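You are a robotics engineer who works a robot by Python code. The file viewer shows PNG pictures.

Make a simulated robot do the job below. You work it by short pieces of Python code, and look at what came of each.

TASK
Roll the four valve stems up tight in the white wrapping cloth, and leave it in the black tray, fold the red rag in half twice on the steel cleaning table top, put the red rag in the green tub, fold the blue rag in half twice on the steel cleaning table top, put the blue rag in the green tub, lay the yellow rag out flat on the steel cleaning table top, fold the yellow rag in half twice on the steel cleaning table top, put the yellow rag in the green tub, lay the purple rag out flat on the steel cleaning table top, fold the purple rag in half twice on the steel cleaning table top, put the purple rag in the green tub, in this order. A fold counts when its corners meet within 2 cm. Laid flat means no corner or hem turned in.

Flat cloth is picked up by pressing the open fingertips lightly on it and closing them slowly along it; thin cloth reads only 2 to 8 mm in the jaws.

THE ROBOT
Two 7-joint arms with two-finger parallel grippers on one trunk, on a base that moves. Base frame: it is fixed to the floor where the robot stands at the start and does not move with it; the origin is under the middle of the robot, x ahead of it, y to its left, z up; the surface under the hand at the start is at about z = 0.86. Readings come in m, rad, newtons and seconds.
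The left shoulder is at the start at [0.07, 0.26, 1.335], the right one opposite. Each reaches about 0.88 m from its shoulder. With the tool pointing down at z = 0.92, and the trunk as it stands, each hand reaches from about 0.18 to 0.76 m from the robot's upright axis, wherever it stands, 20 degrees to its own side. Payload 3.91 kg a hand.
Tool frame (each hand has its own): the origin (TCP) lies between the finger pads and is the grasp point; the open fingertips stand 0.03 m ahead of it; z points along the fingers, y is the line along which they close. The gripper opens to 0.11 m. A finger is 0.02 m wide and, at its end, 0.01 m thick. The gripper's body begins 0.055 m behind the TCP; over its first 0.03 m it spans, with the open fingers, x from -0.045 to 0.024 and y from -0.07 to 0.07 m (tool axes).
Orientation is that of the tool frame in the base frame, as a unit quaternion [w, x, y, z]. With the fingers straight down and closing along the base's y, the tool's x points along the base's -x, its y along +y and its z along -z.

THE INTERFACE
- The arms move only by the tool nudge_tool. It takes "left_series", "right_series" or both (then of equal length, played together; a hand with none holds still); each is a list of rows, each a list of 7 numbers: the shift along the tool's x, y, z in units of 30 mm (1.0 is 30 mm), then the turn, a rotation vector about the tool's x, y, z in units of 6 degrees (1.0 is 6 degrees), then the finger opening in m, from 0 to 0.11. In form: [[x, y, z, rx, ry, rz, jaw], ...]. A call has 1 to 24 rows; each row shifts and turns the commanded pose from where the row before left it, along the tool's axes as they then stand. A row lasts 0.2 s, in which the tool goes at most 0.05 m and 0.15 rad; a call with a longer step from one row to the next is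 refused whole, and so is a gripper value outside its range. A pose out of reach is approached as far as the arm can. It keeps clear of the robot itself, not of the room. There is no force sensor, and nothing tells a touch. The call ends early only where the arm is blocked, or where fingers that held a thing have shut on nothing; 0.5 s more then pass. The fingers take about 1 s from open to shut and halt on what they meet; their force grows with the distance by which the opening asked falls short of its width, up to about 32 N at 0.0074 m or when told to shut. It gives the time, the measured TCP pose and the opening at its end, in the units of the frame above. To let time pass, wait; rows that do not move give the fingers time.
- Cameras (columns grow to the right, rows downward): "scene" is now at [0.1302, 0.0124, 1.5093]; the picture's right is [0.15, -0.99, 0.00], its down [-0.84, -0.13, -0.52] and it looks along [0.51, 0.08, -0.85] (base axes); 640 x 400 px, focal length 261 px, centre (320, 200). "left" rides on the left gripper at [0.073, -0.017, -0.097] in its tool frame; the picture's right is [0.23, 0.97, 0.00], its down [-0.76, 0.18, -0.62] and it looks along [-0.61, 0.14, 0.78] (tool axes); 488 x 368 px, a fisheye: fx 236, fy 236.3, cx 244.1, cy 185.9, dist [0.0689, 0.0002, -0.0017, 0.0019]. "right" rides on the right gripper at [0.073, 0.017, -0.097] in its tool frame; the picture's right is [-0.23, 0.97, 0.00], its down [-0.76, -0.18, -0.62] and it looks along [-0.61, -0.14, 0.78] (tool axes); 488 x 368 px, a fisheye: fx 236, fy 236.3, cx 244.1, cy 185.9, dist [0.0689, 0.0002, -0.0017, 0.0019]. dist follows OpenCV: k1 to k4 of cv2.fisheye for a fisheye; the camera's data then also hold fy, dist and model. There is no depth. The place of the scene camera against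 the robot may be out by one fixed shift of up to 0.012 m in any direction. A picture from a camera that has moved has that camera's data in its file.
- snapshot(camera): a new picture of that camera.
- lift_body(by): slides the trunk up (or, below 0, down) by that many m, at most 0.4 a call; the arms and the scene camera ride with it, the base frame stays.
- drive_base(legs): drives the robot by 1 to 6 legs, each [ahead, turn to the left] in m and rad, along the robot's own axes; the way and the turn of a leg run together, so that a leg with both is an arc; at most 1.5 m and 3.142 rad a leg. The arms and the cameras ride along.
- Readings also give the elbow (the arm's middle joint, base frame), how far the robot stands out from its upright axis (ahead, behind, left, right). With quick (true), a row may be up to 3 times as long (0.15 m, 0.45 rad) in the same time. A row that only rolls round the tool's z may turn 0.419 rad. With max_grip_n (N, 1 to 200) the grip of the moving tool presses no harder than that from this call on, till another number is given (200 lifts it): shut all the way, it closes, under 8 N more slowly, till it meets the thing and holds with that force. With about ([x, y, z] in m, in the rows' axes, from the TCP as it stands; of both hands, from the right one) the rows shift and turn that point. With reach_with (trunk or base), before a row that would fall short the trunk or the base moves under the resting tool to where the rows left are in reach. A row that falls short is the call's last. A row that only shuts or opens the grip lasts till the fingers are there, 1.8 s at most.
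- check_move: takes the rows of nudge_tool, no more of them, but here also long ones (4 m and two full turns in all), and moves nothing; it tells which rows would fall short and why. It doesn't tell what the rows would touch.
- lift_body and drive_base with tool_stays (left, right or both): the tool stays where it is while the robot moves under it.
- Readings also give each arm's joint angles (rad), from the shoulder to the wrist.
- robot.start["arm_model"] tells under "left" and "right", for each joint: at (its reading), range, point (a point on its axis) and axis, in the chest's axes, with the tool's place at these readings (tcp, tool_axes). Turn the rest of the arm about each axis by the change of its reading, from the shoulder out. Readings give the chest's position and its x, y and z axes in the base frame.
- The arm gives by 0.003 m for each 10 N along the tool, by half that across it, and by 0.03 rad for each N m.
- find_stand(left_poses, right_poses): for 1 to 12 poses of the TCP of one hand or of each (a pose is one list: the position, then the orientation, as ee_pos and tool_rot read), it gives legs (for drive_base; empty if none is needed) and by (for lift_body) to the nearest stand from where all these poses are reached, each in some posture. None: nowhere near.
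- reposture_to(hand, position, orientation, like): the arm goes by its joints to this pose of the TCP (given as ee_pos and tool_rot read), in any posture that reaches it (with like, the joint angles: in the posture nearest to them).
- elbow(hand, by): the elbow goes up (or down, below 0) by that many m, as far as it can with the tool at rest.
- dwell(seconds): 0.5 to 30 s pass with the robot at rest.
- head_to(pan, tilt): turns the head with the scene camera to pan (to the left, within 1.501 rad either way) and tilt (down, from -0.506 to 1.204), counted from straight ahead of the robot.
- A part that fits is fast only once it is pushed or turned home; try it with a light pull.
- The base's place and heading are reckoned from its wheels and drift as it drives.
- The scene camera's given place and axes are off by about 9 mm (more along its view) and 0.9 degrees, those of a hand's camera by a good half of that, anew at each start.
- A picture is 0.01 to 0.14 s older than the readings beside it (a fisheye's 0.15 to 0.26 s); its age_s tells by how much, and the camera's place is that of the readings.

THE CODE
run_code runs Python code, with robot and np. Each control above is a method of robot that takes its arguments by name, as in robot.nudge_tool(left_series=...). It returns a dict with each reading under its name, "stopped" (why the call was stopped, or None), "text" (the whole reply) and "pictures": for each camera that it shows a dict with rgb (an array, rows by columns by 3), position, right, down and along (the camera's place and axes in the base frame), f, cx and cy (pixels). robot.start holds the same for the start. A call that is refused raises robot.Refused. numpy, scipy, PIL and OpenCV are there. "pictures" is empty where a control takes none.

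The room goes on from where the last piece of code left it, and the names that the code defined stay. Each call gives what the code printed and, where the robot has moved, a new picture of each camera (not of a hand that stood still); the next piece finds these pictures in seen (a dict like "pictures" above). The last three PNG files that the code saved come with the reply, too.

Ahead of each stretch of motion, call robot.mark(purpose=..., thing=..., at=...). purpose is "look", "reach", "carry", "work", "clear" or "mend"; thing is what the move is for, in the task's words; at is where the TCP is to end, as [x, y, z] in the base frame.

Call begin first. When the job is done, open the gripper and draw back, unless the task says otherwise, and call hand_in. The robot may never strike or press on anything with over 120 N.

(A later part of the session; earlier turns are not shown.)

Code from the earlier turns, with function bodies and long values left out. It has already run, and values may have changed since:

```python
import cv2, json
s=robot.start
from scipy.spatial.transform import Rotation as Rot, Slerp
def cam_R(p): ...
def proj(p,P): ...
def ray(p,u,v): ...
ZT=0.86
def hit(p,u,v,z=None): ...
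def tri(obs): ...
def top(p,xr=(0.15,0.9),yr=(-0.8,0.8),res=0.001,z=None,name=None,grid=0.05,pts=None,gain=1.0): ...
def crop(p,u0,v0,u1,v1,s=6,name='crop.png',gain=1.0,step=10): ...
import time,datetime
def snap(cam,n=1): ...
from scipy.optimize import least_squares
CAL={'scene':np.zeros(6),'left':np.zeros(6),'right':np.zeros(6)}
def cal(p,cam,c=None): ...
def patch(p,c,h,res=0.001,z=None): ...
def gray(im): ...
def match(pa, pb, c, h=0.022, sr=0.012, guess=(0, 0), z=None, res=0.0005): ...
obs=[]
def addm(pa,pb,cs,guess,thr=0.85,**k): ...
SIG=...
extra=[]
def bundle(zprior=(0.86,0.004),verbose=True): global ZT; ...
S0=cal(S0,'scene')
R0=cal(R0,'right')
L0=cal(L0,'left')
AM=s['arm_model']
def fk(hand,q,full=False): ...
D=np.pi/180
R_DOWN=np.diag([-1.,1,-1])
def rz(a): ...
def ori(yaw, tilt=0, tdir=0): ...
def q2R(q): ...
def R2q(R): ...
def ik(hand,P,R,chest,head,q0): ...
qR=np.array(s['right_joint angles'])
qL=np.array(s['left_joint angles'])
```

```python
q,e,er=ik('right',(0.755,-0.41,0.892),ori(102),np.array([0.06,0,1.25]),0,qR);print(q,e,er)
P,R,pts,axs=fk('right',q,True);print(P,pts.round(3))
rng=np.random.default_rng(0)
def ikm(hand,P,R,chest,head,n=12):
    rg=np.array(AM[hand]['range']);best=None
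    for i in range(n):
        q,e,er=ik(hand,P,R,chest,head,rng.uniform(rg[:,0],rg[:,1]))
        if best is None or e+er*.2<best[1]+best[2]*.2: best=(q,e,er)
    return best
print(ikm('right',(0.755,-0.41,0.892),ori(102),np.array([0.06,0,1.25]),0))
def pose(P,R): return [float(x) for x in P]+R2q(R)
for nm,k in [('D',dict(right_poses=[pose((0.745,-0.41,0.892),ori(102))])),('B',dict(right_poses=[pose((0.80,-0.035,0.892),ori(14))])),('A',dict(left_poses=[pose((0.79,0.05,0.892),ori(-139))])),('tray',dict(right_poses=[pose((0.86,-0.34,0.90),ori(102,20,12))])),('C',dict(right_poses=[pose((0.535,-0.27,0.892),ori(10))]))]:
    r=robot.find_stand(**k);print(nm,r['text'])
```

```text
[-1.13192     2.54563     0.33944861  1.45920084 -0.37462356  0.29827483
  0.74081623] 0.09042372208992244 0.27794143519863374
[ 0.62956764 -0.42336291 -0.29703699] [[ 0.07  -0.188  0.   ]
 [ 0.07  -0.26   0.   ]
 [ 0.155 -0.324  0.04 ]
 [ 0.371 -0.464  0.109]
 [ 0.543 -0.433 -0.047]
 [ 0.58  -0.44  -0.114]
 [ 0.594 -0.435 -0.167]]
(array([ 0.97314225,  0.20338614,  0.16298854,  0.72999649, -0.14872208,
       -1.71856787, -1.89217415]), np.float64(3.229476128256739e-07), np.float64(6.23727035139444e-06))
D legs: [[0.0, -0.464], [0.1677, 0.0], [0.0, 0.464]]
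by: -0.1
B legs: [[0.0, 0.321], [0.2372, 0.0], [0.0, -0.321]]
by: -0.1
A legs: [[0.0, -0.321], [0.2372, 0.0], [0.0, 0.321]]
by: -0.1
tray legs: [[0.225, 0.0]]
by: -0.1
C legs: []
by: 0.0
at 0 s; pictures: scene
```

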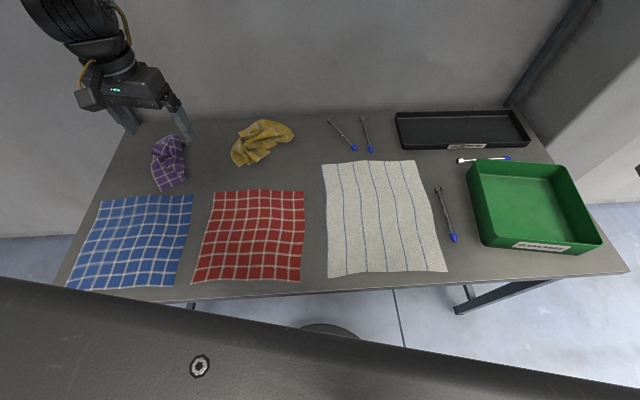

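```python
ST={'rd':s,'cmd':{h:(np.array(s[h+'_ee_pos']),q2R(s[h+'_tool_rot'])) for h in('left','right')},'jaw':{'left':0.11,'right':0.11}}
def step_row(p0,R0,p1,R1,j):
    d=R0.T@(p1-p0)/0.03; w=Rot.from_matrix(R0.T@R1).as_rotvec()/(6*D)
    return [float(x) for x in d]+[float(x) for x in w]+[float(np.clip(j,0,0.11))]
def rows_of(hand,seq):
    p,R=ST['cmd'][hand];out=[]
    for p1,R1,j in seq:
        p1=np.array(p1,float);out.append(step_row(p,R,p1,R1,j));p,R=p1,R1
    return out
def chk(**k):
    r=robot.check_move(**{h+'_series':rows_of(h,v) for h,v in k.items()});return r['text']
for P,R in [((0.535,-0.27,0.892),ori(10)),((0.745,-0.41,0.892),ori(102)),((0.70,-0.26,0.892),ori(102)),((0.6,-0.1,0.892),ori(102))]:
    print(P,chk(right=[(P,R,0.05)]));print()
for P,R in [((0.66,0.045,0.892),ori(-78)),((0.57,0.28,0.892),ori(-78))]:
    print(P,chk(left=[(P,R,0.05)]));print()
```

```text
(0.535, -0.27, 0.892) right hand would fall short: row 1 (row 1: joint 1, 2 at its end (1 is at the shoulder); short by 0.138 m and 0.052 rad; another posture of the arm reaches the last pose; with reach_with the robot looks for a place from which the rows are in reach)

(0.745, -0.41, 0.892) right hand would fall short: row 1 (row 1: joint 1, 2 at its end (1 is at the shoulder); short by 0.222 m and 0.803 rad; the last pose is in reach with the trunk moved by -0.25 m; with reach_with the robot looks for a place from which the rows are in reach)

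(0.7, -0.26, 0.892) right hand would fall short: row 1 (row 1: joint 1, 2 at its end (1 is at the shoulder); short by 0.233 m and 0.838 rad; another posture of the arm reaches the last pose; with reach_with the robot looks for a place from which the rows are in reach)

(0.6, -0.1, 0.892) right hand would fall short: row 1 (row 1: joint 1, 2 at its end (1 is at the shoulder); short by 0.27 m and 0.908 rad; another posture of the arm reaches the last pose; with reach_with the robot looks for a place from which the rows are in reach)

(0.66, 0.045, 0.892) left hand would fall short: row 1 (row 1: joint 1, 2 at its end (1 is at the shoulder); short by 0.335 m and 0.942 rad; another posture of the arm reaches the last pose; with reach_with the robot looks for a place from which the rows are in reach)

(0.57, 0.28, 0.892) left hand would fall short: row 1 (row 1: joint 1, 2 at its end (1 is at the shoulder); short by 0.151 m and 0.628 rad; another posture of the arm reaches the last pose; with reach_with the robot looks for a place from which the rows are in reach)
at 0 s; pictures: scene
```

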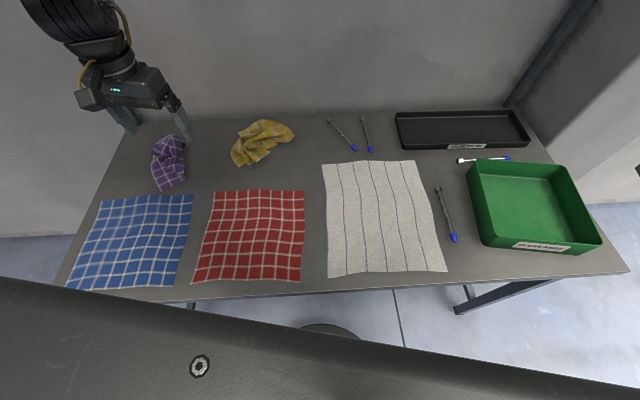

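```python
np.set_printoptions(precision=3,suppress=True,linewidth=170)
def fkJ(hand,q):
    P,R,pts,axs=fk(hand,q,True)
    J=np.vstack([np.cross(axs,P-pts).T,axs.T]);return P,R,J,pts
def ikfast(hand,Pc,Rc,q0,it=60,center=0.0,qref=None):
    rg=np.array(AM[hand]['range']);q=np.clip(q0,rg[:,0]+.02,rg[:,1]-.02)
    for i in range(it):
        P,R,J,pts=fkJ(hand,q)
        e=np.concatenate([Pc-P,0.25*Rot.from_matrix(Rc@R.T).as_rotvec()]);J[3:]*=0.25
        if np.linalg.norm(e)<1e-4 and center==0: break
        act=np.ones(7,bool)
        for k in range(3):
            Ja=J*act
            Jp=Ja.T@np.linalg.inv(Ja@Ja.T+1e-4*np.eye(6));dq=Jp@e
            if center and i<it-8:
                mid=rg.mean(1);hw=(rg[:,1]-rg[:,0])/2;u=(q-mid)/hw
                g=-center*u**3/hw
                dq+=(np.eye(7)-Jp@Ja)@(g*act)*act
            bad=((q<=rg[:,0]+.021)&(dq<0))|((q>=rg[:,1]-.021)&(dq>0))
            if not (bad&act).any():break
            act&=~bad
        dq*=min(1,0.3/max(np.abs(dq).max(),1e-9));q=np.clip(q+dq,rg[:,0]+.02,rg[:,1]-.02)
    P,R,J,pts=fkJ(hand,q)
    return q,np.linalg.norm(Pc-P),np.linalg.norm(Rot.from_matrix(Rc@R.T).as_rotvec()),pts
def sols(hand,P,R,chest,head=0,n=60):
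    Pc=rz(-head)@(np.array(P)-chest); Rc=rz(-head)@R; rg=np.array(AM[hand]['range']);out=[]
    for i in range(n):
        q,e,er,pts=ikfast(hand,Pc,Rc,rng.uniform(rg[:,0],rg[:,1]))
        if e<1e-3 and er<0.01: out.append(np.concatenate([q,rz(head)@pts[3]+chest]))
    out=np.array(out)
    return out[np.argsort(out[:,9])] if len(out) else out
t=time.time()
print(sols('right',(0.55,-0.2,0.90),ori(102),np.array([0,0,1.335])));print(time.time()-t)
print(sols('right',(0.535,-0.27,1.0),ori(10),np.array([0,0,1.335])))
```

```text
[[ 0.434 -0.01  -0.215  1.52   0.217 -1.955 -1.782  0.256 -0.25   1.005]
 [ 0.429 -0.118  0.049  1.514 -0.342 -1.961 -1.457  0.254 -0.217  1.006]
 [ 0.454  0.03  -0.321  1.506  0.44  -1.966 -1.912  0.262 -0.262  1.008]
 [ 0.444 -0.16   0.152  1.495 -0.554 -1.975 -1.334  0.258 -0.204  1.01 ]
 [ 0.454 -0.179  0.2    1.484 -0.652 -1.985 -1.276  0.261 -0.199  1.013]
 [ 0.485  0.07  -0.434  1.481  0.673 -1.987 -2.049  0.271 -0.273  1.014]
 [ 1.182  0.399 -1.448  1.306 -1.44  -0.335  0.654  0.405 -0.379  1.202]
 [ 1.184  0.399 -1.451  1.307 -1.438 -0.333  0.654  0.405 -0.379  1.202]
 [ 1.191  0.4   -1.466  1.31  -1.43  -0.324  0.659  0.406 -0.379  1.204]
 [ 1.301  0.398 -1.698  1.353 -1.29  -0.192  0.734  0.416 -0.379  1.235]
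 [ 1.41   0.375 -1.925  1.393 -1.139 -0.076  0.819  0.426 -0.371  1.266]
 [ 1.411  0.374 -1.927  1.394 -1.138 -0.075  0.82   0.426 -0.371  1.267]
 [ 1.438  0.365 -1.984  1.404 -1.097 -0.048  0.844  0.429 -0.368  1.275]
 [ 1.484  0.344 -2.083  1.42  -1.024 -0.003  0.887  0.432 -0.362  1.288]
 [ 1.644  0.222 -2.466  1.478 -0.698  0.143  1.079  0.444 -0.324  1.338]
 [ 1.672  0.188 -2.546  1.488 -0.621  0.167  1.124  0.445 -0.314  1.347]]
0.7571039199829102
[[ 1.467  0.616 -1.642  1.628 -1.445 -0.092  2.405  0.394 -0.454  1.299]
 [ 1.468  0.616 -1.644  1.629 -1.443 -0.091  2.406  0.394 -0.454  1.299]
 [ 1.469  0.616 -1.645  1.629 -1.442 -0.091  2.406  0.394 -0.454  1.3  ]
 [ 1.484  0.615 -1.672  1.632 -1.424 -0.08   2.411  0.395 -0.453  1.304]
 [ 1.514  0.612 -1.727  1.64  -1.386 -0.059  2.422  0.396 -0.453  1.312]
 [ 1.628  0.589 -1.933  1.667 -1.237  0.016  2.468  0.4   -0.446  1.343]
 [ 1.725  0.552 -2.117  1.689 -1.095  0.078  2.516  0.404 -0.436  1.371]
 [ 1.804  0.506 -2.275  1.708 -0.962  0.126  2.564  0.408 -0.423  1.395]]
at 0 s; pictures: none, as the robot has not moved
```

```python
QN={'right':np.array([1.45,0.4,-1.9,1.4,-1.1,-0.05,0.8]),'left':np.array([1.45,0.4,-1.9,1.4,-1.1,-0.05,0.8])}
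print(sols('left',(0.55,0.2,0.90),ori(-78),np.array([0,0,1.335]),n=30))
def reach(hand,P,R,chest,head=0,q0=None):
    Pc=rz(-head)@(np.array(P)-chest); Rc=rz(-head)@R;best=None
    for d7 in(0,-2,1.5):
        qq=(QN[hand] if q0 is None else q0).copy();qq[6]+=d7
        r=ikfast(hand,Pc,Rc,qq,center=0.3)
        if best is None or r[1]+r[2]*.25<best[1]+best[2]*.25-1e-3: best=r
        if best[1]<1e-3 and best[2]<.01:break
    return best
tests=[('D','right',(0.745,-0.41,0.892),ori(102)),('B0','right',(0.80,-0.035,0.892),ori(14)),('B25','right',(0.80,-0.035,0.892),ori(14,25,14)),('BL25','left',(0.80,-0.035,0.892),ori(-166,25,14)),('A','left',(0.79,0.05,0.892),ori(-139)),('tray20','right',(0.865,-0.345,0.90),ori(102,20,12)),('tray35','right',(0.865,-0.345,0.90),ori(102,35,12)),('rL-30','left',(0.54,0.0,0.892),ori(-78,-30,12)),('rR-30','right',(0.57,-0.13,0.892),ori(102,-30,12)),('rL60','left',(0.50,-0.01,0.90),ori(-78,60,12)),('rR60','right',(0.53,-0.14,0.90),ori(102,60,12)),('eL','left',(0.66,0.045,0.892),ori(-78,0,12))]
for dx in(0,0.08,0.13):
  for zc in(1.335,1.25,1.18):
    ch=np.array([dx,0,zc]);out=[]
    for n,hand,P,R in tests:
        q,e,er,pts=reach(hand,P,R,ch); out.append('%s %s'%(n,('%.2f'%q[3]) if e<1e-3 and er<.01 else 'X%.3f'%(e+er*.25)))
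    print(dx,zc,' | '.join(out))
```

```text
[[ 0.423 -0.062 -0.089  1.524 -0.052 -1.952 -1.206  0.253  0.234  1.004]
 [ 0.427 -0.035 -0.154  1.524  0.086 -1.952 -1.287  0.254  0.242  1.004]
 [ 0.428 -0.032 -0.162  1.524  0.102 -1.953 -1.296  0.255  0.243  1.004]
 [ 0.43  -0.021 -0.189  1.522  0.161 -1.954 -1.33   0.255  0.246  1.004]
 [ 1.188  0.399 -1.46   1.309 -1.433 -0.328  1.076  0.406  0.379  1.203]
 [ 1.25   0.402 -1.591  1.334 -1.355 -0.251  1.117  0.412  0.38   1.221]
 [ 1.666  0.195 -2.529  1.486 -0.637  0.162  1.534  0.445  0.316  1.346]
 [ 1.672  0.188 -2.546  1.488 -0.621  0.167  1.543  0.446  0.314  1.347]]
0 1.335 D X0.091 | B0 X0.207 | B25 X0.073 | BL25 X0.136 | A X0.178 | tray20 X0.122 | tray35 X0.071 | rL-30 X0.036 | rR-30 X0.062 | rL60 1.57 | rR60 1.85 | eL X0.025
0 1.25 D X0.068 | B0 X0.186 | B25 X0.042 | BL25 X0.094 | A X0.127 | tray20 X0.099 | tray35 X0.043 | rL-30 0.76 | rR-30 X0.040 | rL60 1.79 | rR60 2.08 | eL 0.62
0 1.18 D X0.071 | B0 X0.176 | B25 X0.028 | BL25 X0.082 | A X0.149 | tray20 X0.089 | tray35 X0.027 | rL-30 0.94 | rR-30 X0.028 | rL60 X0.066 | rR60 2.23 | eL 0.74
0.08 1.335 D 0.49 | B0 X0.105 | B25 0.56 | BL25 X0.034 | A X0.075 | tray20 X0.031 | tray35 0.39 | rL-30 0.99 | rR-30 1.00 | rL60 1.72 | rR60 2.03 | eL 0.92
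0.08 1.25 D 0.68 | B0 X0.079 | B25 0.69 | BL25 X0.036 | A X0.057 | tray20 0.24 | tray35 0.72 | rL-30 1.23 | rR-30 1.24 | rL60 X0.041 | rR60 2.28 | eL 1.17
0.08 1.18 D 0.80 | B0 X0.065 | B25 0.79 | BL25 X0.021 | A X0.039 | tray20 0.48 | tray35 0.85 | rL-30 1.36 | rR-30 1.37 | rL60 X0.120 | rR60 2.45 | eL 1.28
0.13 1.335 D 0.85 | B0 X0.042 | B25 0.90 | BL25 0.60 | A X0.021 | tray20 0.49 | tray35 0.91 | rL-30 1.26 | rR-30 1.29 | rL60 X0.030 | rR60 2.12 | eL 1.24
0.13 1.25 D 1.08 | B0 X0.010 | B25 1.06 | BL25 0.54 | A 0.64 | tray20 0.76 | tray35 1.11 | rL-30 1.48 | rR-30 1.50 | rL60 X0.080 | rR60 2.39 | eL 1.44
0.13 1.18 D 1.18 | B0 0.60 | B25 1.19 | BL25 0.73 | A 0.76 | tray20 0.88 | tray35 1.21 | rL-30 1.59 | rR-30 1.62 | rL60 X0.162 | rR60 X0.024 | eL 1.54
at 0 s; pictures: none, as the robot has not moved
```

```python
tests=[('D','right',(0.745,-0.41,0.892),ori(102)),('BR25','right',(0.775,-0.04,0.888),ori(14,25,14)),('BL30','left',(0.775,-0.04,0.888),ori(-166,30,14)),('A30','left',(0.775,0.036,0.888),ori(-139,30,41)),('A20','left',(0.775,0.036,0.888),ori(-139,20,41)),('tray30','right',(0.865,-0.345,0.90),ori(102,30,12)),('rL-30','left',(0.56,0.0,0.892),ori(-78,-30,12)),('rR-30','right',(0.59,-0.13,0.892),ori(102,-30,12)),('rL60','left',(0.54,-0.00,0.90),ori(-78,60,12)),('rR60','right',(0.57,-0.13,0.90),ori(102,60,12)),('eL','left',(0.66,0.045,0.892),ori(-78,-20,12)),('eR','right',(0.70,-0.13,0.892),ori(102,-20,12))]
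for dx in(0.08,0.10,0.12):
  for zc in(1.335,1.30,1.26):
    ch=np.array([dx,0,zc]);out=[]
    for n,hand,P,R in tests:
        q,e,er,pts=reach(hand,P,R,ch); out.append('%s %s'%(n,('%.2f/%.2f'%(q[3],q[4])) if e<1e-3 and er<.01 else 'X%.3f'%(e+er*.25)))
    print(dx,zc,' | '.join(out))
ch=np.array([0,0,1.335])
for hand,q0,P,R in[('right',qR,(0.435,-0.27,1.05),ori(10)),('left',qL,(0.55,0.10,1.06),ori(-139,30,41))]:
    q1=reach(hand,P,R,ch)[0];print(hand,q1)
    for t in np.linspace(0,1,9):
        p,r,pts,_=fk(hand,q0+(q1-q0)*t,True);print(p+ch,r[:,2],pts[3]+ch)
```

```text
0.08 1.335 D 0.49/-0.76 | BR25 0.74/-0.82 | BL30 0.42/-0.23 | A30 0.43/-0.18 | A20 0.29/-0.10 | tray30 0.28/-0.32 | rL-30 0.88/-0.97 | rR-30 0.85/-1.08 | rL60 1.68/-0.44 | rR60 1.94/0.76 | eL X0.016 | eR X0.065
0.08 1.3 D 0.57/-0.93 | BR25 0.81/-0.97 | BL30 0.58/-0.46 | A30 0.60/-0.42 | A20 0.51/-0.40 | tray30 0.41/-0.62 | rL-30 0.99/-1.01 | rR-30 0.99/-1.07 | rL60 1.78/-0.47 | rR60 2.03/-0.94 | eL 0.55/-0.98 | eR X0.042
0.08 1.26 D 0.66/-1.05 | BR25 0.88/-1.10 | BL30 0.66/-0.67 | A30 0.69/-0.63 | A20 X0.016 | tray30 0.53/-0.80 | rL-30 1.10/-1.02 | rR-30 1.10/-1.09 | rL60 X0.002 | rR60 2.15/-0.91 | eL 0.79/-0.88 | eR X0.042
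0.1 1.335 D 0.60/-0.99 | BR25 0.88/-0.89 | BL30 0.60/-0.46 | A30 0.62/-0.44 | A20 0.55/-0.44 | tray30 0.47/-0.68 | rL-30 0.99/-1.04 | rR-30 1.00/-1.10 | rL60 1.72/-0.47 | rR60 1.97/-1.03 | eL 0.70/-0.86 | eR X0.035
0.1 1.3 D 0.70/-1.09 | BR25 0.94/-1.03 | BL30 0.68/-0.69 | A30 0.71/-0.65 | A20 0.64/-0.66 | tray30 0.62/-0.78 | rL-30 1.10/-1.04 | rR-30 1.11/-1.11 | rL60 1.82/-0.41 | rR60 2.08/-0.93 | eL 0.80/-0.96 | eR X0.026
0.1 1.26 D 0.82/-1.13 | BR25 1.02/-1.14 | BL30 0.65/-1.02 | A30 0.55/-1.14 | A20 0.53/-1.07 | tray30 0.75/-0.86 | rL-30 1.21/-1.04 | rR-30 1.22/-1.11 | rL60 X0.020 | rR60 2.20/-0.95 | eL 0.90/-1.01 | eR X0.011
0.12 1.335 D 0.76/-1.09 | BR25 0.99/-0.95 | BL30 0.71/-0.67 | A30 0.72/-0.67 | A20 0.66/-0.69 | tray30 0.71/-0.75 | rL-30 1.10/-1.06 | rR-30 1.12/-1.13 | rL60 1.75/-0.50 | rR60 2.02/-0.93 | eL 0.80/-1.01 | eR X0.010
0.12 1.3 D 0.88/-1.12 | BR25 1.06/-1.09 | BL30 0.73/-0.93 | A30 0.58/-1.14 | A20 0.44/-1.18 | tray30 0.82/-0.81 | rL-30 1.21/-1.05 | rR-30 1.23/-1.12 | rL60 X0.012 | rR60 2.13/-0.96 | eL 0.92/-1.05 | eR 0.67/-1.11
0.12 1.26 D 0.99/-1.14 | BR25 1.14/-1.16 | BL30 0.74/-1.18 | A30 0.58/-1.37 | A20 0.58/-1.28 | tray30 0.92/-0.87 | rL-30 1.31/-1.04 | rR-30 1.33/-1.11 | rL60 X0.036 | rR60 2.25/-0.96 | eL 1.03/-1.06 | eR 0.87/-1.02
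right [ 1.865  0.675 -2.104  2.162 -1.159  0.003  2.822]
[ 0.416 -0.452  1.248] [ 0.  0. -1.] [ 0.19  -0.538  1.564]
[ 0.374 -0.514  1.218] [ 0.071  0.096 -0.993] [ 0.118 -0.588  1.519]
[ 0.347 -0.524  1.16 ] [ 0.112  0.233 -0.966] [ 0.079 -0.622  1.448]
[ 0.346 -0.486  1.097] [ 0.114  0.378 -0.919] [ 0.082 -0.638  1.37 ]
[ 0.363 -0.417  1.052] [ 0.066  0.488 -0.87 ] [ 0.124 -0.635  1.307]
[ 0.382 -0.339  1.03 ] [-0.016  0.52  -0.854] [ 0.193 -0.614  1.275]
[ 0.396 -0.278  1.025] [-0.089  0.449 -0.889] [ 0.27  -0.579  1.284]
[ 0.41  -0.252  1.03 ] [-0.096  0.268 -0.959] [ 0.335 -0.532  1.332]
[ 0.435 -0.27   1.05 ] [-0. -0. -1.] [ 0.373 -0.476  1.41 ]
left [ 1.906 -0.118 -2.248  1.712 -1.242 -0.078  0.914]
[0.451 0.382 1.176] [ 0. -0. -1.] [0.27  0.517 1.531]
[0.412 0.499 1.165] [ 0.103 -0.082 -0.991] [0.164 0.594 1.49 ]
[0.375 0.524 1.091] [ 0.15  -0.258 -0.954] [0.104 0.634 1.391]
[0.378 0.452 1.005] [ 0.129 -0.47  -0.873] [0.115 0.633 1.276]
[0.407 0.32  0.958] [ 0.015 -0.617 -0.787] [0.193 0.59  1.193]
[0.427 0.184 0.955] [-0.148 -0.602 -0.785] [0.303 0.514 1.175]
[0.436 0.095 0.967] [-0.21  -0.39  -0.896] [0.4   0.414 1.228]
[0.469 0.073 0.988] [-0.027 -0.037 -0.999] [0.447 0.303 1.329]
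[0.55 0.1  1.06] [ 0.377  0.328 -0.866] [0.428 0.192 1.44 ]
at 0 s; pictures: none, as the robot has not moved
```

```python
HANDS=('left','right')
def sync(r,hands=HANDS):
    ST['rd']=r
    for h in hands: ST['cmd'][h]=(np.array(r[h+'_ee_pos']),q2R(r[h+'_tool_rot']))
def meas(h): r=ST['rd'];return np.array(r[h+'_ee_pos']),q2R(r[h+'_tool_rot'])
def rep(hands=HANDS):
    r=ST['rd']
    for h in hands:
        p,R=meas(h);pc,Rc=ST['cmd'][h]
        print('%s p=%s err_mm=%s rot_err=%.3f gap=%.4f q=%s'%(h,np.array2string(p,precision=4),np.round((p-pc)*1000,1),np.linalg.norm(Rot.from_matrix(R@Rc.T).as_rotvec()),r[h+'_finger_gap'],np.round(r[h+'_joint angles'],2)))
    print('t=%.1f stopped=%s chest=%s'%(r['time'],r['stopped'],r['chest position']))
def W(p=None,R=None,j=None,v=0.045,n=0,rv=0.14): return dict(p=p,R=R,j=j,v=v,n=n,rv=rv)
def _fill(hand,wps):
    p,R=ST['cmd'][hand];j=ST['jaw'][hand];K=[(p,R,j)];T=[]
    for w in wps:
        p1=p if w['p'] is None else np.array(w['p'],float);R1=R if w['R'] is None else w['R'];j1=j if w['j'] is None else w['j']
        T.append(max(np.linalg.norm(p1-p)/w['v'],np.linalg.norm(Rot.from_matrix(R.T@R1).as_rotvec())/w['rv'],w['n'],1e-3))
        p,R,j=p1,R1,j1;K.append((p,R,j))
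    return K,np.array(T)
def _sample(K,T,blend):
    t=np.concatenate([[0],np.cumsum(T)]);N=int(np.ceil(t[-1]+blend-1e-6));t=t*(N-blend)/t[-1]
    P=np.array([k[0] for k in K]);J=np.array([k[2] for k in K]);sl=Slerp(t,Rot.from_matrix(np.array([k[1] for k in K])));out=[]
    for i in range(1,N+1):
        ts=np.clip(i-np.linspace(0,blend,15),0,t[-1])
        out.append((np.array([np.interp(ts,t,P[:,a]).mean() for a in range(3)]),sl(ts).mean().as_matrix(),float(np.interp(np.clip(i-blend/2 if i<N else N,0,t[-1]),t,J))))
    return out
def plan(left=None,right=None,blend=1.5,together=True):
    F={h:_fill(h,w) for h,w in(('left',left),('right',right)) if w}
    if len(F)==2 and together and len(F['left'][1])==len(F['right'][1]):
        T=np.maximum(F['left'][1],F['right'][1]);F={h:(F[h][0],T) for h in F}
    S={h:_sample(*F[h],blend) for h in F};N=max(len(v) for v in S.values())
    return {h:v+[v[-1]]*(N-len(v)) for h,v in S.items()}
def check(S):
    return robot.check_move(**{h+'_series':rows_of(h,v if len(v)<=24 else [v[int(round(i))] for i in np.linspace(0,len(v)-1,24)]) for h,v in S.items()})['text']
def run(S,quiet=False,**kw):
    N=len(next(iter(S.values())));nc=int(np.ceil(N/24));b=np.linspace(0,N,nc+1).round().astype(int)
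    for a,e in zip(b[:-1],b[1:]):
        r=robot.nudge_tool(**{h+'_series':rows_of(h,v[a:e]) for h,v in S.items()},**kw);ST['rd']=r
        for h,v in S.items(): ST['cmd'][h]=(v[e-1][0],v[e-1][1]);ST['jaw'][h]=v[e-1][2]
        if r['stopped']:
            print('STOPPED',r['text']);rep(tuple(S));sync(r,tuple(S));raise RuntimeError('stopped')
    if not quiet: rep(tuple(S))
    return r
def go(left=None,right=None,blend=1.5,together=True,quiet=False,**kw):
    S=plan(left,right,blend,together);c=check(S)
    if 'short' in c: print('CHECK',c);raise RuntimeError('would fall short')
    return run(S,quiet,**kw)
def shot(cam,n=2): return cal(snap(cam,n),cam)
ch=np.array([0,0,1.335])
PR,RR=(0.435,-0.27,1.07),ori(10); PL,RL=(0.47,0.24,1.10),ori(-110)
qr=reach('right',PR,RR,ch)[0];ql=reach('left',PL,RL,ch)[0];print(qr,ql)
robot.mark(purpose='reach',thing='valve stem',at=list(PR))
r=robot.reposture_to(hand='right',position=list(PR),orientation=R2q(RR),like=[float(x) for x in qr]);print(r['text']);sync(r)
```

```text
[ 1.923  0.676 -2.109  2.18  -1.163  0.052  2.837] [ 1.994  0.564 -2.119  2.058 -1.134  0.174  1.085]
time: 4.8
left_ee_pos: [0.4515, 0.3821, 1.176]
left_tool_rot: [0.0, 0.0, 1.0, 0.0]
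left_finger_gap: 0.1102
left_joint angles: [-0.707, 2.349, 0.616, 2.068, -1.07, 0.374, 2.66]
left_elbow: [0.27, 0.517, 1.531]
right_ee_pos: [0.4352, -0.27, 1.0703]
right_tool_rot: [0.0, -0.088, 0.996, -0.002]
right_finger_gap: 0.1102
right_joint angles: [1.885, 0.691, -2.046, 2.18, -1.215, 0.045, 2.834]
right_elbow: [0.368, -0.48, 1.417]
trunk travel left (down, up): [-0.845, 0.095]
robot x, y, heading: [-0.0025, 0.0006, -0.0]
stands out: [0.5, 0.28, 0.6, 0.56]
chest position: [0.0002, 0.0003, 1.3353]
chest axes: [[1.0, 0.0, -0.0001], [0.0, 1.0, -0.0002], [0.0001, 0.0002, 1.0]]
head pan, tilt: [0.154, 1.025]
at 5 s; pictures: scene, right
```

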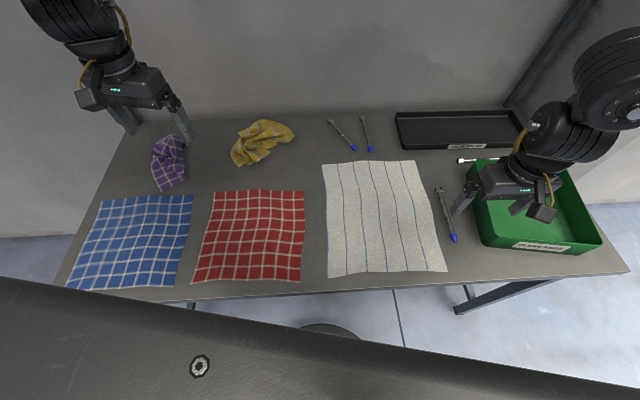

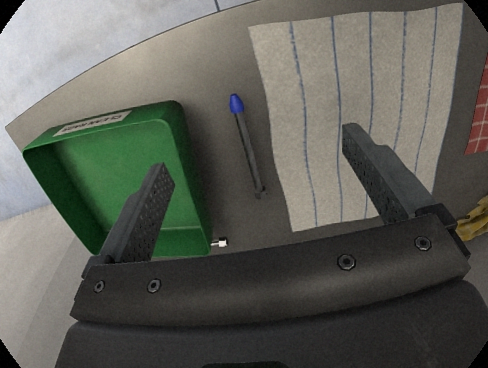

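```python
R1=shot('right',3)
robot.mark(purpose='reach',thing='valve stem',at=list(PL))
r=robot.reposture_to(hand='left',position=list(PL),orientation=R2q(RL),like=[float(x) for x in ql]);sync(r);rep()
L1=shot('left',3);S1=shot('scene',3)
top(R1,(0.15,0.9),(-0.75,0.45),name='t_right.png');top(L1,(0.05,0.9),(-0.45,0.75),name='t_left.png')
```

```text
Traceback (most recent call last):
  File "code14", line 4, in <module>
    r=robot.reposture_to(hand='left',position=list(PL),orientation=R2q(RL),like=[float(x) for x in ql]);sync(r);rep()
Refused: it found no way there; nothing moved
at 5 s; pictures: scene
```

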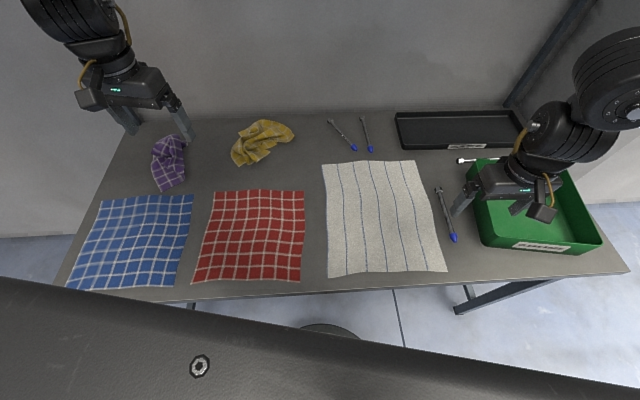

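```python
def pathq(hand,q0,q1,ch):
    Ps=np.array([fk(hand,q0+(q1-q0)*t)[0]+ch for t in np.linspace(0,1,15)])
    d=Ps[-1]-Ps[0];u=np.clip((Ps-Ps[0])@d/(d@d),0,1)
    return min(Ps[0,2],Ps[-1,2])-Ps[:,2].min(),np.linalg.norm(Ps-Ps[0]-u[:,None]*d,axis=1).max(),Ps[:,2].min()
qL=np.array(ST['rd']['left_joint angles'])
for P in[(0.47,0.24,1.10),(0.47,0.24,1.05),(0.45,0.28,1.05),(0.45,0.30,1.08),(0.42,0.28,1.06),(0.47,0.33,1.06),(0.47,0.22,1.02)]:
    q1=reach('left',P,ori(-110),ch)[0];print(P,q1,np.round(pathq('left',qL,q1,ch),3))
```

```text
(0.47, 0.24, 1.1) [ 1.994  0.564 -2.119  2.058 -1.134  0.174  1.085] [0.059 0.162 1.041]
(0.47, 0.24, 1.05) [ 1.863  0.562 -2.115  2.023 -1.121  0.061  1.057] [0.043 0.176 1.007]
(0.45, 0.28, 1.05) [ 1.874  0.685 -2.124  2.102 -1.147  0.027  1.008] [0.04  0.181 1.01 ]
(0.45, 0.3, 1.08) [ 1.963  0.739 -2.136  2.12  -1.174  0.096  0.969] [0.049 0.177 1.031]
(0.42, 0.28, 1.06) [ 1.913  0.708 -2.133  2.229 -1.152  0.008  1.1  ] [0.037 0.176 1.023]
(0.47, 0.33, 1.06) [ 1.901  0.789 -2.132  2.005 -1.184  0.078  0.816] [0.048 0.191 1.012]
(0.47, 0.22, 1.02) [ 1.781  0.508 -2.104  1.984 -1.106  0.003  1.078] [0.036 0.183 0.984]
at 5 s; pictures: none, as the robot has not moved
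```

```python
PL=(0.47,0.24,1.05);ql=reach('left',PL,RL,ch)[0]
robot.mark(purpose='reach',thing='valve stem',at=list(PL))
r=robot.reposture_to(hand='left',position=list(PL),orientation=R2q(RL),like=[float(x) for x in ql]);sync(r);rep()
L1=shot('left',3);S1=shot('scene',3)
top(R1,(0.15,0.9),(-0.75,0.45),name='t_right.png');top(L1,(0.05,0.9),(-0.45,0.75),name='t_left.png')
```

```text
Traceback (most recent call last):
  File "code16", line 4, in <module>
    r=robot.reposture_to(hand='left',position=list(PL),orientation=R2q(RL),like=[float(x) for x in ql]);sync(r);rep()
Refused: it found no way there; nothing moved
at 5 s; pictures: scene
```

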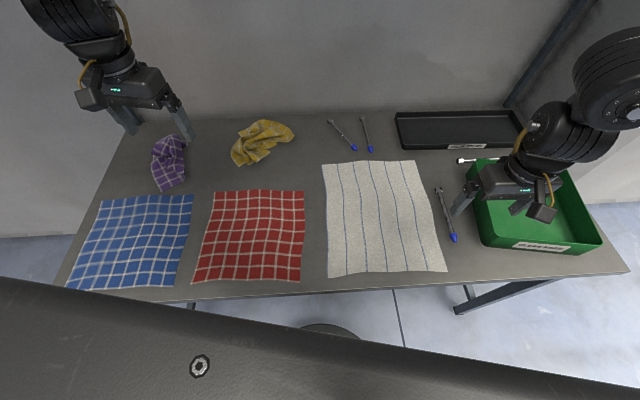

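```python
print('right was',np.round(pathq('right',qR,qr,ch),3))
done=False
for P,yw in[((0.42,0.28,1.06),-110),((0.40,0.27,1.06),-90),((0.38,0.27,1.07),-90),((0.38,0.27,1.07),-40),((0.36,0.30,1.08),-40),((0.435,0.27,1.07),-10)]:
    q1=reach('left',P,ori(yw),ch)[0];print(P,yw,q1,np.round(pathq('left',qL,q1,ch),3))
    robot.mark(purpose='reach',thing='valve stem',at=list(P))
    try:
        r=robot.reposture_to(hand='left',position=list(P),orientation=R2q(ori(yw)),like=[float(x) for x in q1]);sync(r);rep();done=True;break
    except robot.Refused as e: print('refused',e)
if done:
    L1=shot('left',3);S1=shot('scene',3)
    top(R1,(0.15,0.9),(-0.75,0.45),name='t_right.png');top(L1,(0.05,0.9),(-0.45,0.75),name='t_left.png')
```

```text
right was [0.029 0.145 1.041]
(0.42, 0.28, 1.06) -110 [ 1.913  0.708 -2.133  2.229 -1.152  0.008  1.1  ] [0.037 0.176 1.023]
left p=[0.4199 0.2805 1.0604] err_mm=[0. 0. 0.] rot_err=0.000 gap=0.1102 q=[ 1.92  0.71 -2.14  2.23 -1.15  0.01  1.1 ]
right p=[ 0.4352 -0.27    1.0701] err_mm=[0. 0. 0.] rot_err=0.000 gap=0.1102 q=[ 1.89  0.69 -2.04  2.18 -1.22  0.05  2.83]
t=10.3 stopped=None chest=[0.0002, 0.0001, 1.3342]
at 10 s; pictures: scene, left, t_right.png, t_left.png
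```

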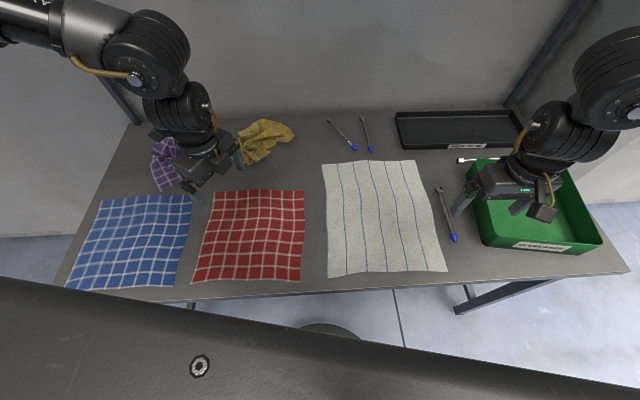

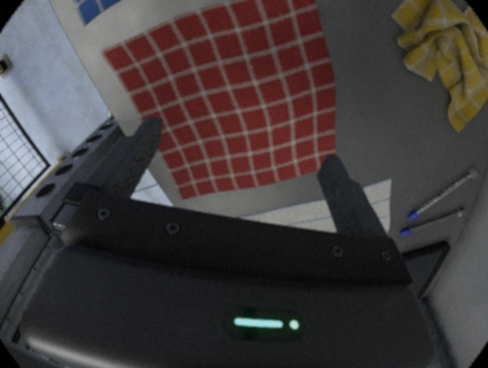

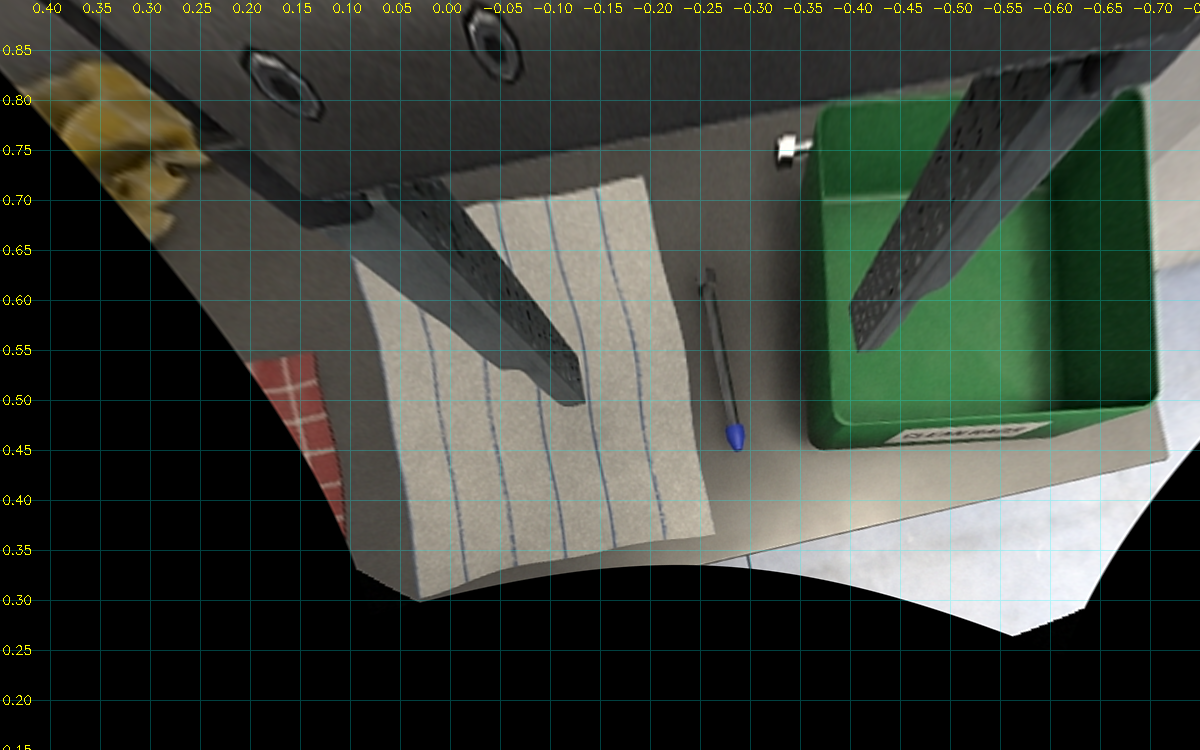

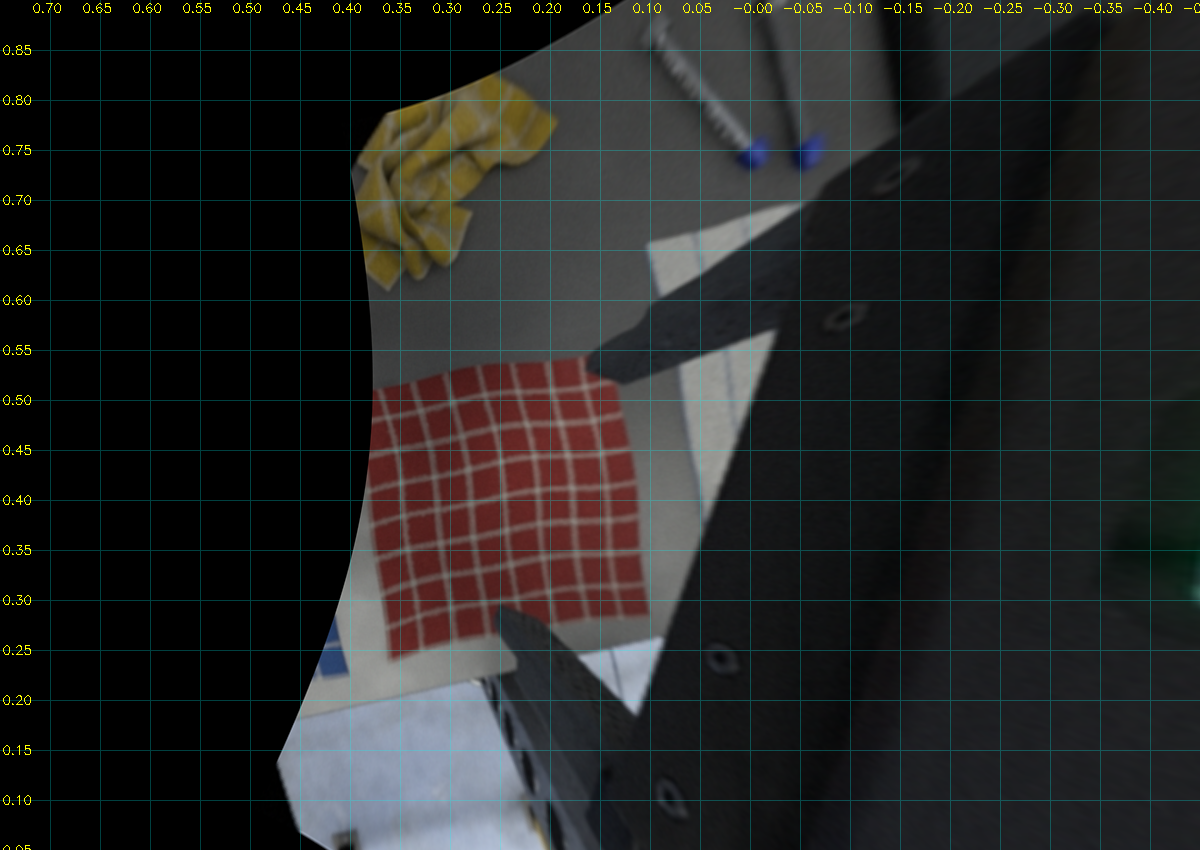

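```python
addm(S0,R1,[(0.366,-0.264),(0.721,-0.194),(0.545,0.134),(0.352,-0.165),(0.343,-0.116),(0.333,-0.066),(0.709,-0.147),(0.70,-0.098),(0.44,-0.713)],(0,0),sr=0.008,h=0.018)
addm(S0,L1,[(0.658,0.098),(0.238,0.358),(0.285,0.098),(0.44,0.24),(0.40,0.15),(0.42,0.33),(0.33,0.30),(0.33,0.18),(0.49,0.25),(0.225,0.40),(0.667,0.05)],(0,0),sr=0.008,h=0.018)
addm(L0,L1,[(0.658,0.098),(0.44,0.24),(0.41,0.15),(0.42,0.33),(0.49,0.25)],(0,0),sr=0.008,h=0.018)
addm(R0,R1,[(0.366,-0.264),(0.354,-0.165),(0.70,-0.06),(0.44,-0.713)],(0,0),sr=0.008,h=0.018)
bundle()
S0=cal(S0,'scene');S1=cal(S1,'scene');R0=cal(R0,'right');L0=cal(L0,'left');R1=cal(R1,'right');L1=cal(L1,'left')
crop(L1,0,60,200,300,5,'c1.png',2.0,20)
crop(R1,200,80,300,260,7,'c2.png',1.6,10)
```

```text
scene right [ 0.366 -0.264] [0.001 0.001] 0.99
scene right [ 0.721 -0.194] [0.003 0.001] 0.99
scene right [0.545 0.134] [ 0.008 -0.008] 0.09
scene right [ 0.352 -0.165] [0.    0.001] 0.98
scene right [ 0.343 -0.116] [0.001 0.001] 0.84
scene right [ 0.333 -0.066] [-0.001  0.001] 0.81
scene right [ 0.709 -0.147] [0.003 0.002] 0.99
scene right [ 0.7   -0.098] [0.002 0.002] 0.99
scene right [ 0.44  -0.713] [0.008 0.   ] 0.78
scene left [0.658 0.098] [-0.001  0.004] 0.99
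scene left [0.238 0.358] [-0.006  0.007] 0.71
scene left [0.285 0.098] [-0.002  0.005] 0.84
scene left [0.44 0.24] [-0.001  0.004] 0.98
scene left [0.4  0.15] [-0.001  0.005] 0.97
scene left [0.42 0.33] [0.    0.004] 0.98
scene left [0.33 0.3 ] [0.    0.004] 0.98
scene left [0.33 0.18] [-0.001  0.005] 0.98
scene left [0.49 0.25] [0.    0.004] 0.98
scene left [0.225 0.4  ] [-0.005  0.004] 0.75
scene left [0.667 0.05 ] [-0.001  0.005] 0.99
left left [0.658 0.098] [-0.001  0.004] 1.0
left left [0.44 0.24] [0.    0.005] 0.99
left left [0.41 0.15] [-0.001  0.005] 1.0
left left [0.42 0.33] [0.    0.004] 0.98
left left [0.49 0.25] [0.    0.004] 0.98
right right [ 0.366 -0.264] [0.002 0.001] 0.99
right right [ 0.354 -0.165] [0.001 0.   ] 0.99
right right [ 0.7  -0.06] [0.001 0.002] 0.99
right right [ 0.44  -0.713] [0.003 0.008] 0.69
scene [-0.006 -0.    -0.     0.007 -0.005  0.   ] sd [0.003 0.003 0.003 0.004 0.003 0.003]
left [ 0.002  0.002 -0.004 -0.005 -0.007 -0.004] sd [0.001 0.002 0.002 0.004 0.002 0.003]
right [-0.    -0.002  0.004  0.001 -0.004  0.003] sd [0.002 0.002 0.002 0.003 0.003 0.002]
ZT 0.8590429941313869 0.002421880172214269 rms 0.30768855633187325 max 0.8604831041547009
at 10 s; pictures: c1.png, c2.png
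```

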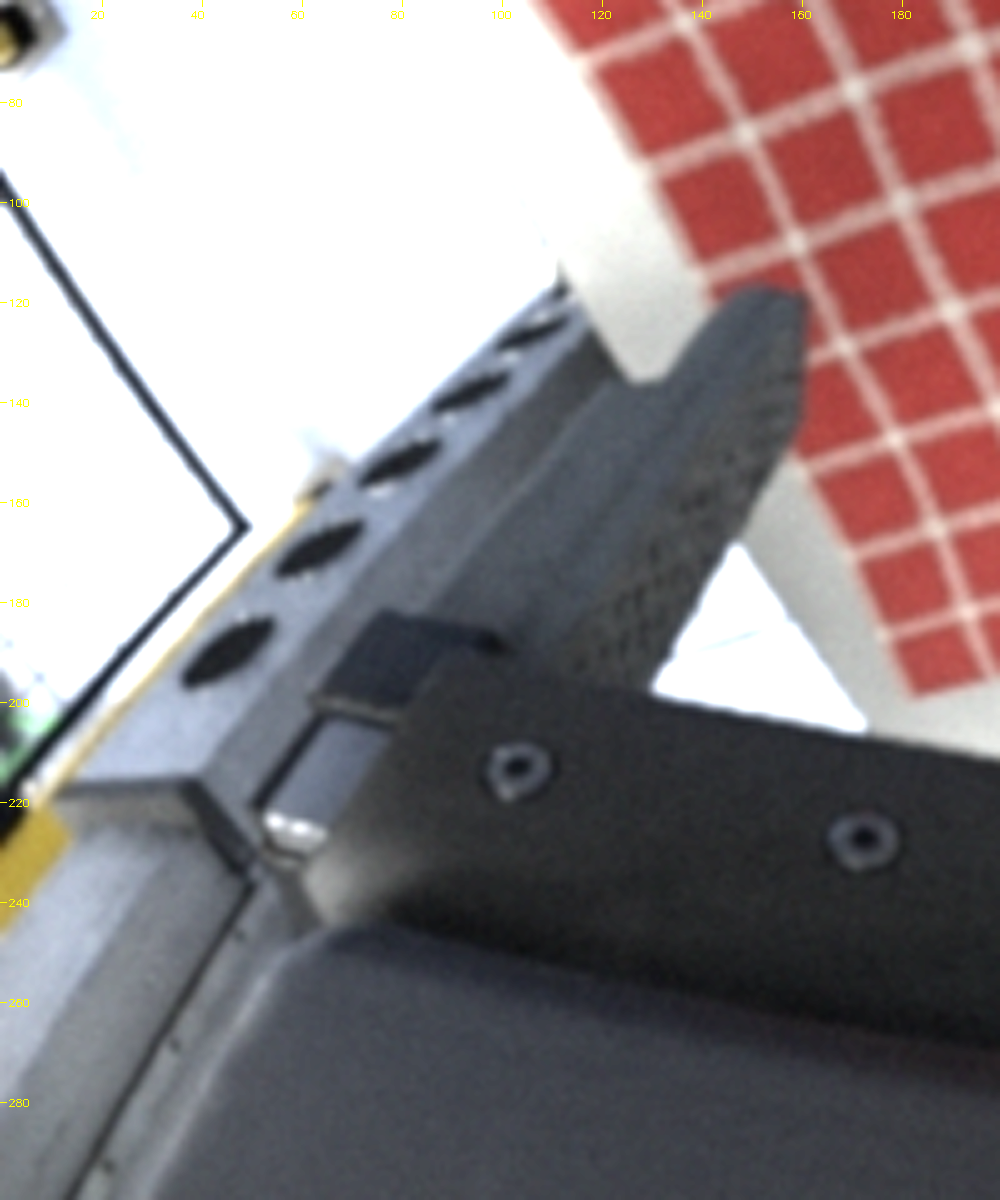

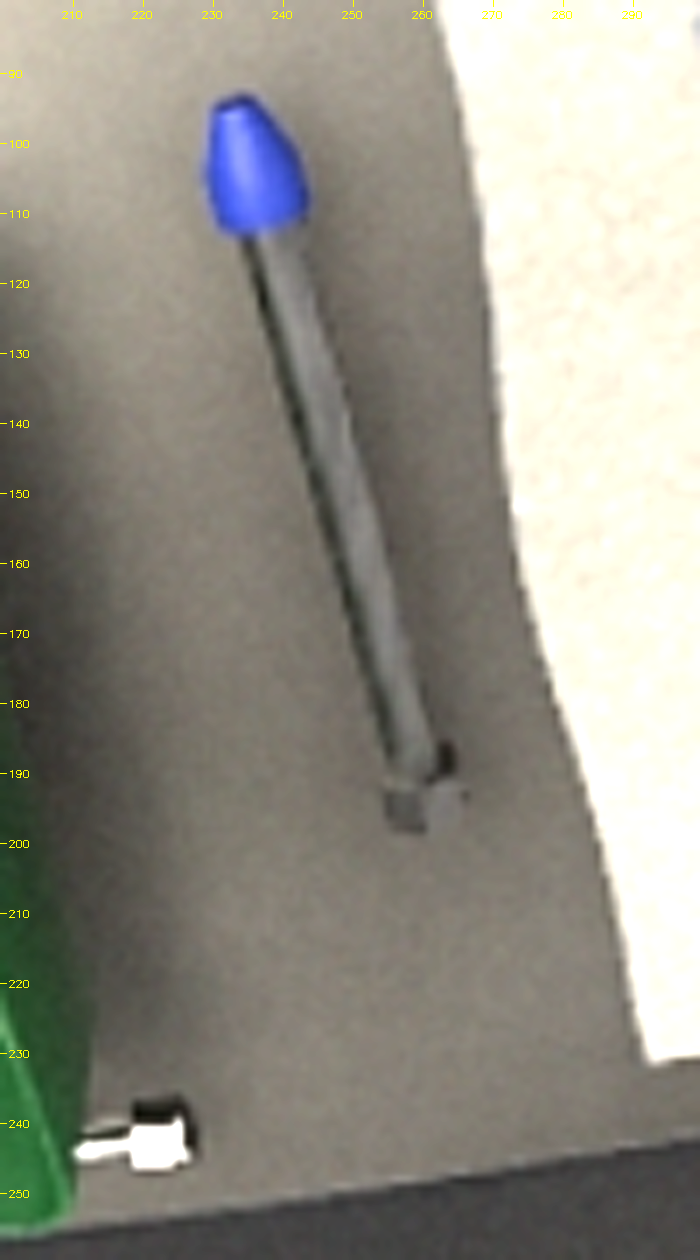

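```python
for uv in[(42,216),(80,165),(113,124),(10,217),(65,160)]:
    d=ray(L1,*uv);o=L1['position']
    print(uv,[ (o+d*(y-o[1])/d[1]).round(3) for y in(0.04,0.07,0.10)])
print('C cap',tri([(S0,453.3,236.5),(R0,332.3,67.5),(R1,236,104)]))
print('C tip',hit(R1,233.5,93.5,ZT+.009),'C head end',hit(R1,260.5,197,ZT+.016))
print('C head',tri([(S0,438,189),(R1,260,192)]))
print('D head',tri([(S0,460.5,160),(R1,222.5,243)]))
print('widths',np.linalg.norm(hit(R1,228.7,108,.868)-hit(R1,243.5,106,.868)),np.linalg.norm(hit(R1,243,150,.868)-hit(R1,251.5,148.3,.868)),np.linalg.norm(hit(R1,254.5,193,.872)-hit(R1,266,192,.872)))
print('tub rim',tri([(S0,496.5,235.5),(R1,183,112)]),[hit(S0,*a,ZT+0.07).round(3) for a in[(476.5,158.5),(561,165),(602,242),(496.5,235.5)]])
```

```text
(42, 216) [array([-0.169,  0.04 ,  0.815]), array([-0.113,  0.07 ,  0.849]), array([-0.056,  0.1  ,  0.882])]
(80, 165) [array([-0.188,  0.04 ,  0.565]), array([-0.129,  0.07 ,  0.621]), array([-0.071,  0.1  ,  0.678])]
(113, 124) [array([-0.232,  0.04 ,  0.212]), array([-0.169,  0.07 ,  0.302]), array([-0.106,  0.1  ,  0.393])]
(10, 217) [array([-0.343,  0.04 ,  0.812]), array([-0.27 ,  0.07 ,  0.846]), array([-0.196,  0.1  ,  0.879])]
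(65, 160) [array([-0.315,  0.04 ,  0.501]), array([-0.245,  0.07 ,  0.564]), array([-0.174,  0.1  ,  0.627])]
C cap (array([ 0.46 , -0.284,  0.87 ]), [np.float64(0.001), np.float64(0.0013), np.float64(0.0003)])
C tip [ 0.447 -0.286  0.868] C head end [ 0.615 -0.256  0.875]
C head (array([ 0.611, -0.256,  0.868]), [np.float64(0.0006), np.float64(0.0006)])
D head (array([ 0.728, -0.331,  0.877]), [np.float64(0.0005), np.float64(0.0005)])
widths 0.01941439350072786 0.012489934654117026 0.01868939016235332
tub rim (array([ 0.422, -0.322,  0.984]), [np.float64(0.0031), np.float64(0.0031)]) [array([ 0.692, -0.349,  0.929]), array([ 0.703, -0.582,  0.929]), array([ 0.47 , -0.602,  0.929]), array([ 0.449, -0.359,  0.929])]
at 10 s; pictures: none, as the robot has not moved
```

```python
robot.mark(purpose='reach',thing='valve stem',at=[0.555,-0.27,1.07])
r=robot.drive_base(legs=[[0.12,0.0]]);sync(r);print(r['text'])
S2=shot('scene',3);R2=shot('right',3);L2=shot('left',3)
top(S2,(0.25,1.0),(-0.7,0.45),name='t_scene.png');top(R2,(0.35,0.95),(-0.65,0.15),0.0007,name='t_right.png',gain=1.3)
```

```text
time: 11.7
left_ee_pos: [0.5391, 0.28, 1.0612]
left_tool_rot: [0.0, 0.819, 0.574, 0.002]
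left_finger_gap: 0.1102
left_joint angles: [1.918, 0.707, -2.136, 2.231, -1.15, 0.007, 1.101]
left_elbow: [0.484, 0.486, 1.422]
right_ee_pos: [0.5542, -0.27, 1.0715]
right_tool_rot: [0.002, -0.089, 0.996, -0.002]
right_finger_gap: 0.1102
right_joint angles: [1.887, 0.691, -2.044, 2.182, -1.216, 0.047, 2.834]
right_elbow: [0.491, -0.48, 1.417]
trunk travel left (down, up): [-0.844, 0.096]
robot x, y, heading: [0.1209, -0.0009, 0.003]
stands out: [0.49, 0.28, 0.56, 0.56]
chest position: [0.1183, -0.0002, 1.3343]
chest axes: [[1.0, 0.0007, 0.0032], [-0.0007, 1.0, 0.0], [-0.0032, 0.0, 1.0]]
head pan, tilt: [0.154, 1.025]
at 12 s; pictures: scene, right, left, t_scene.png, t_right.png
```

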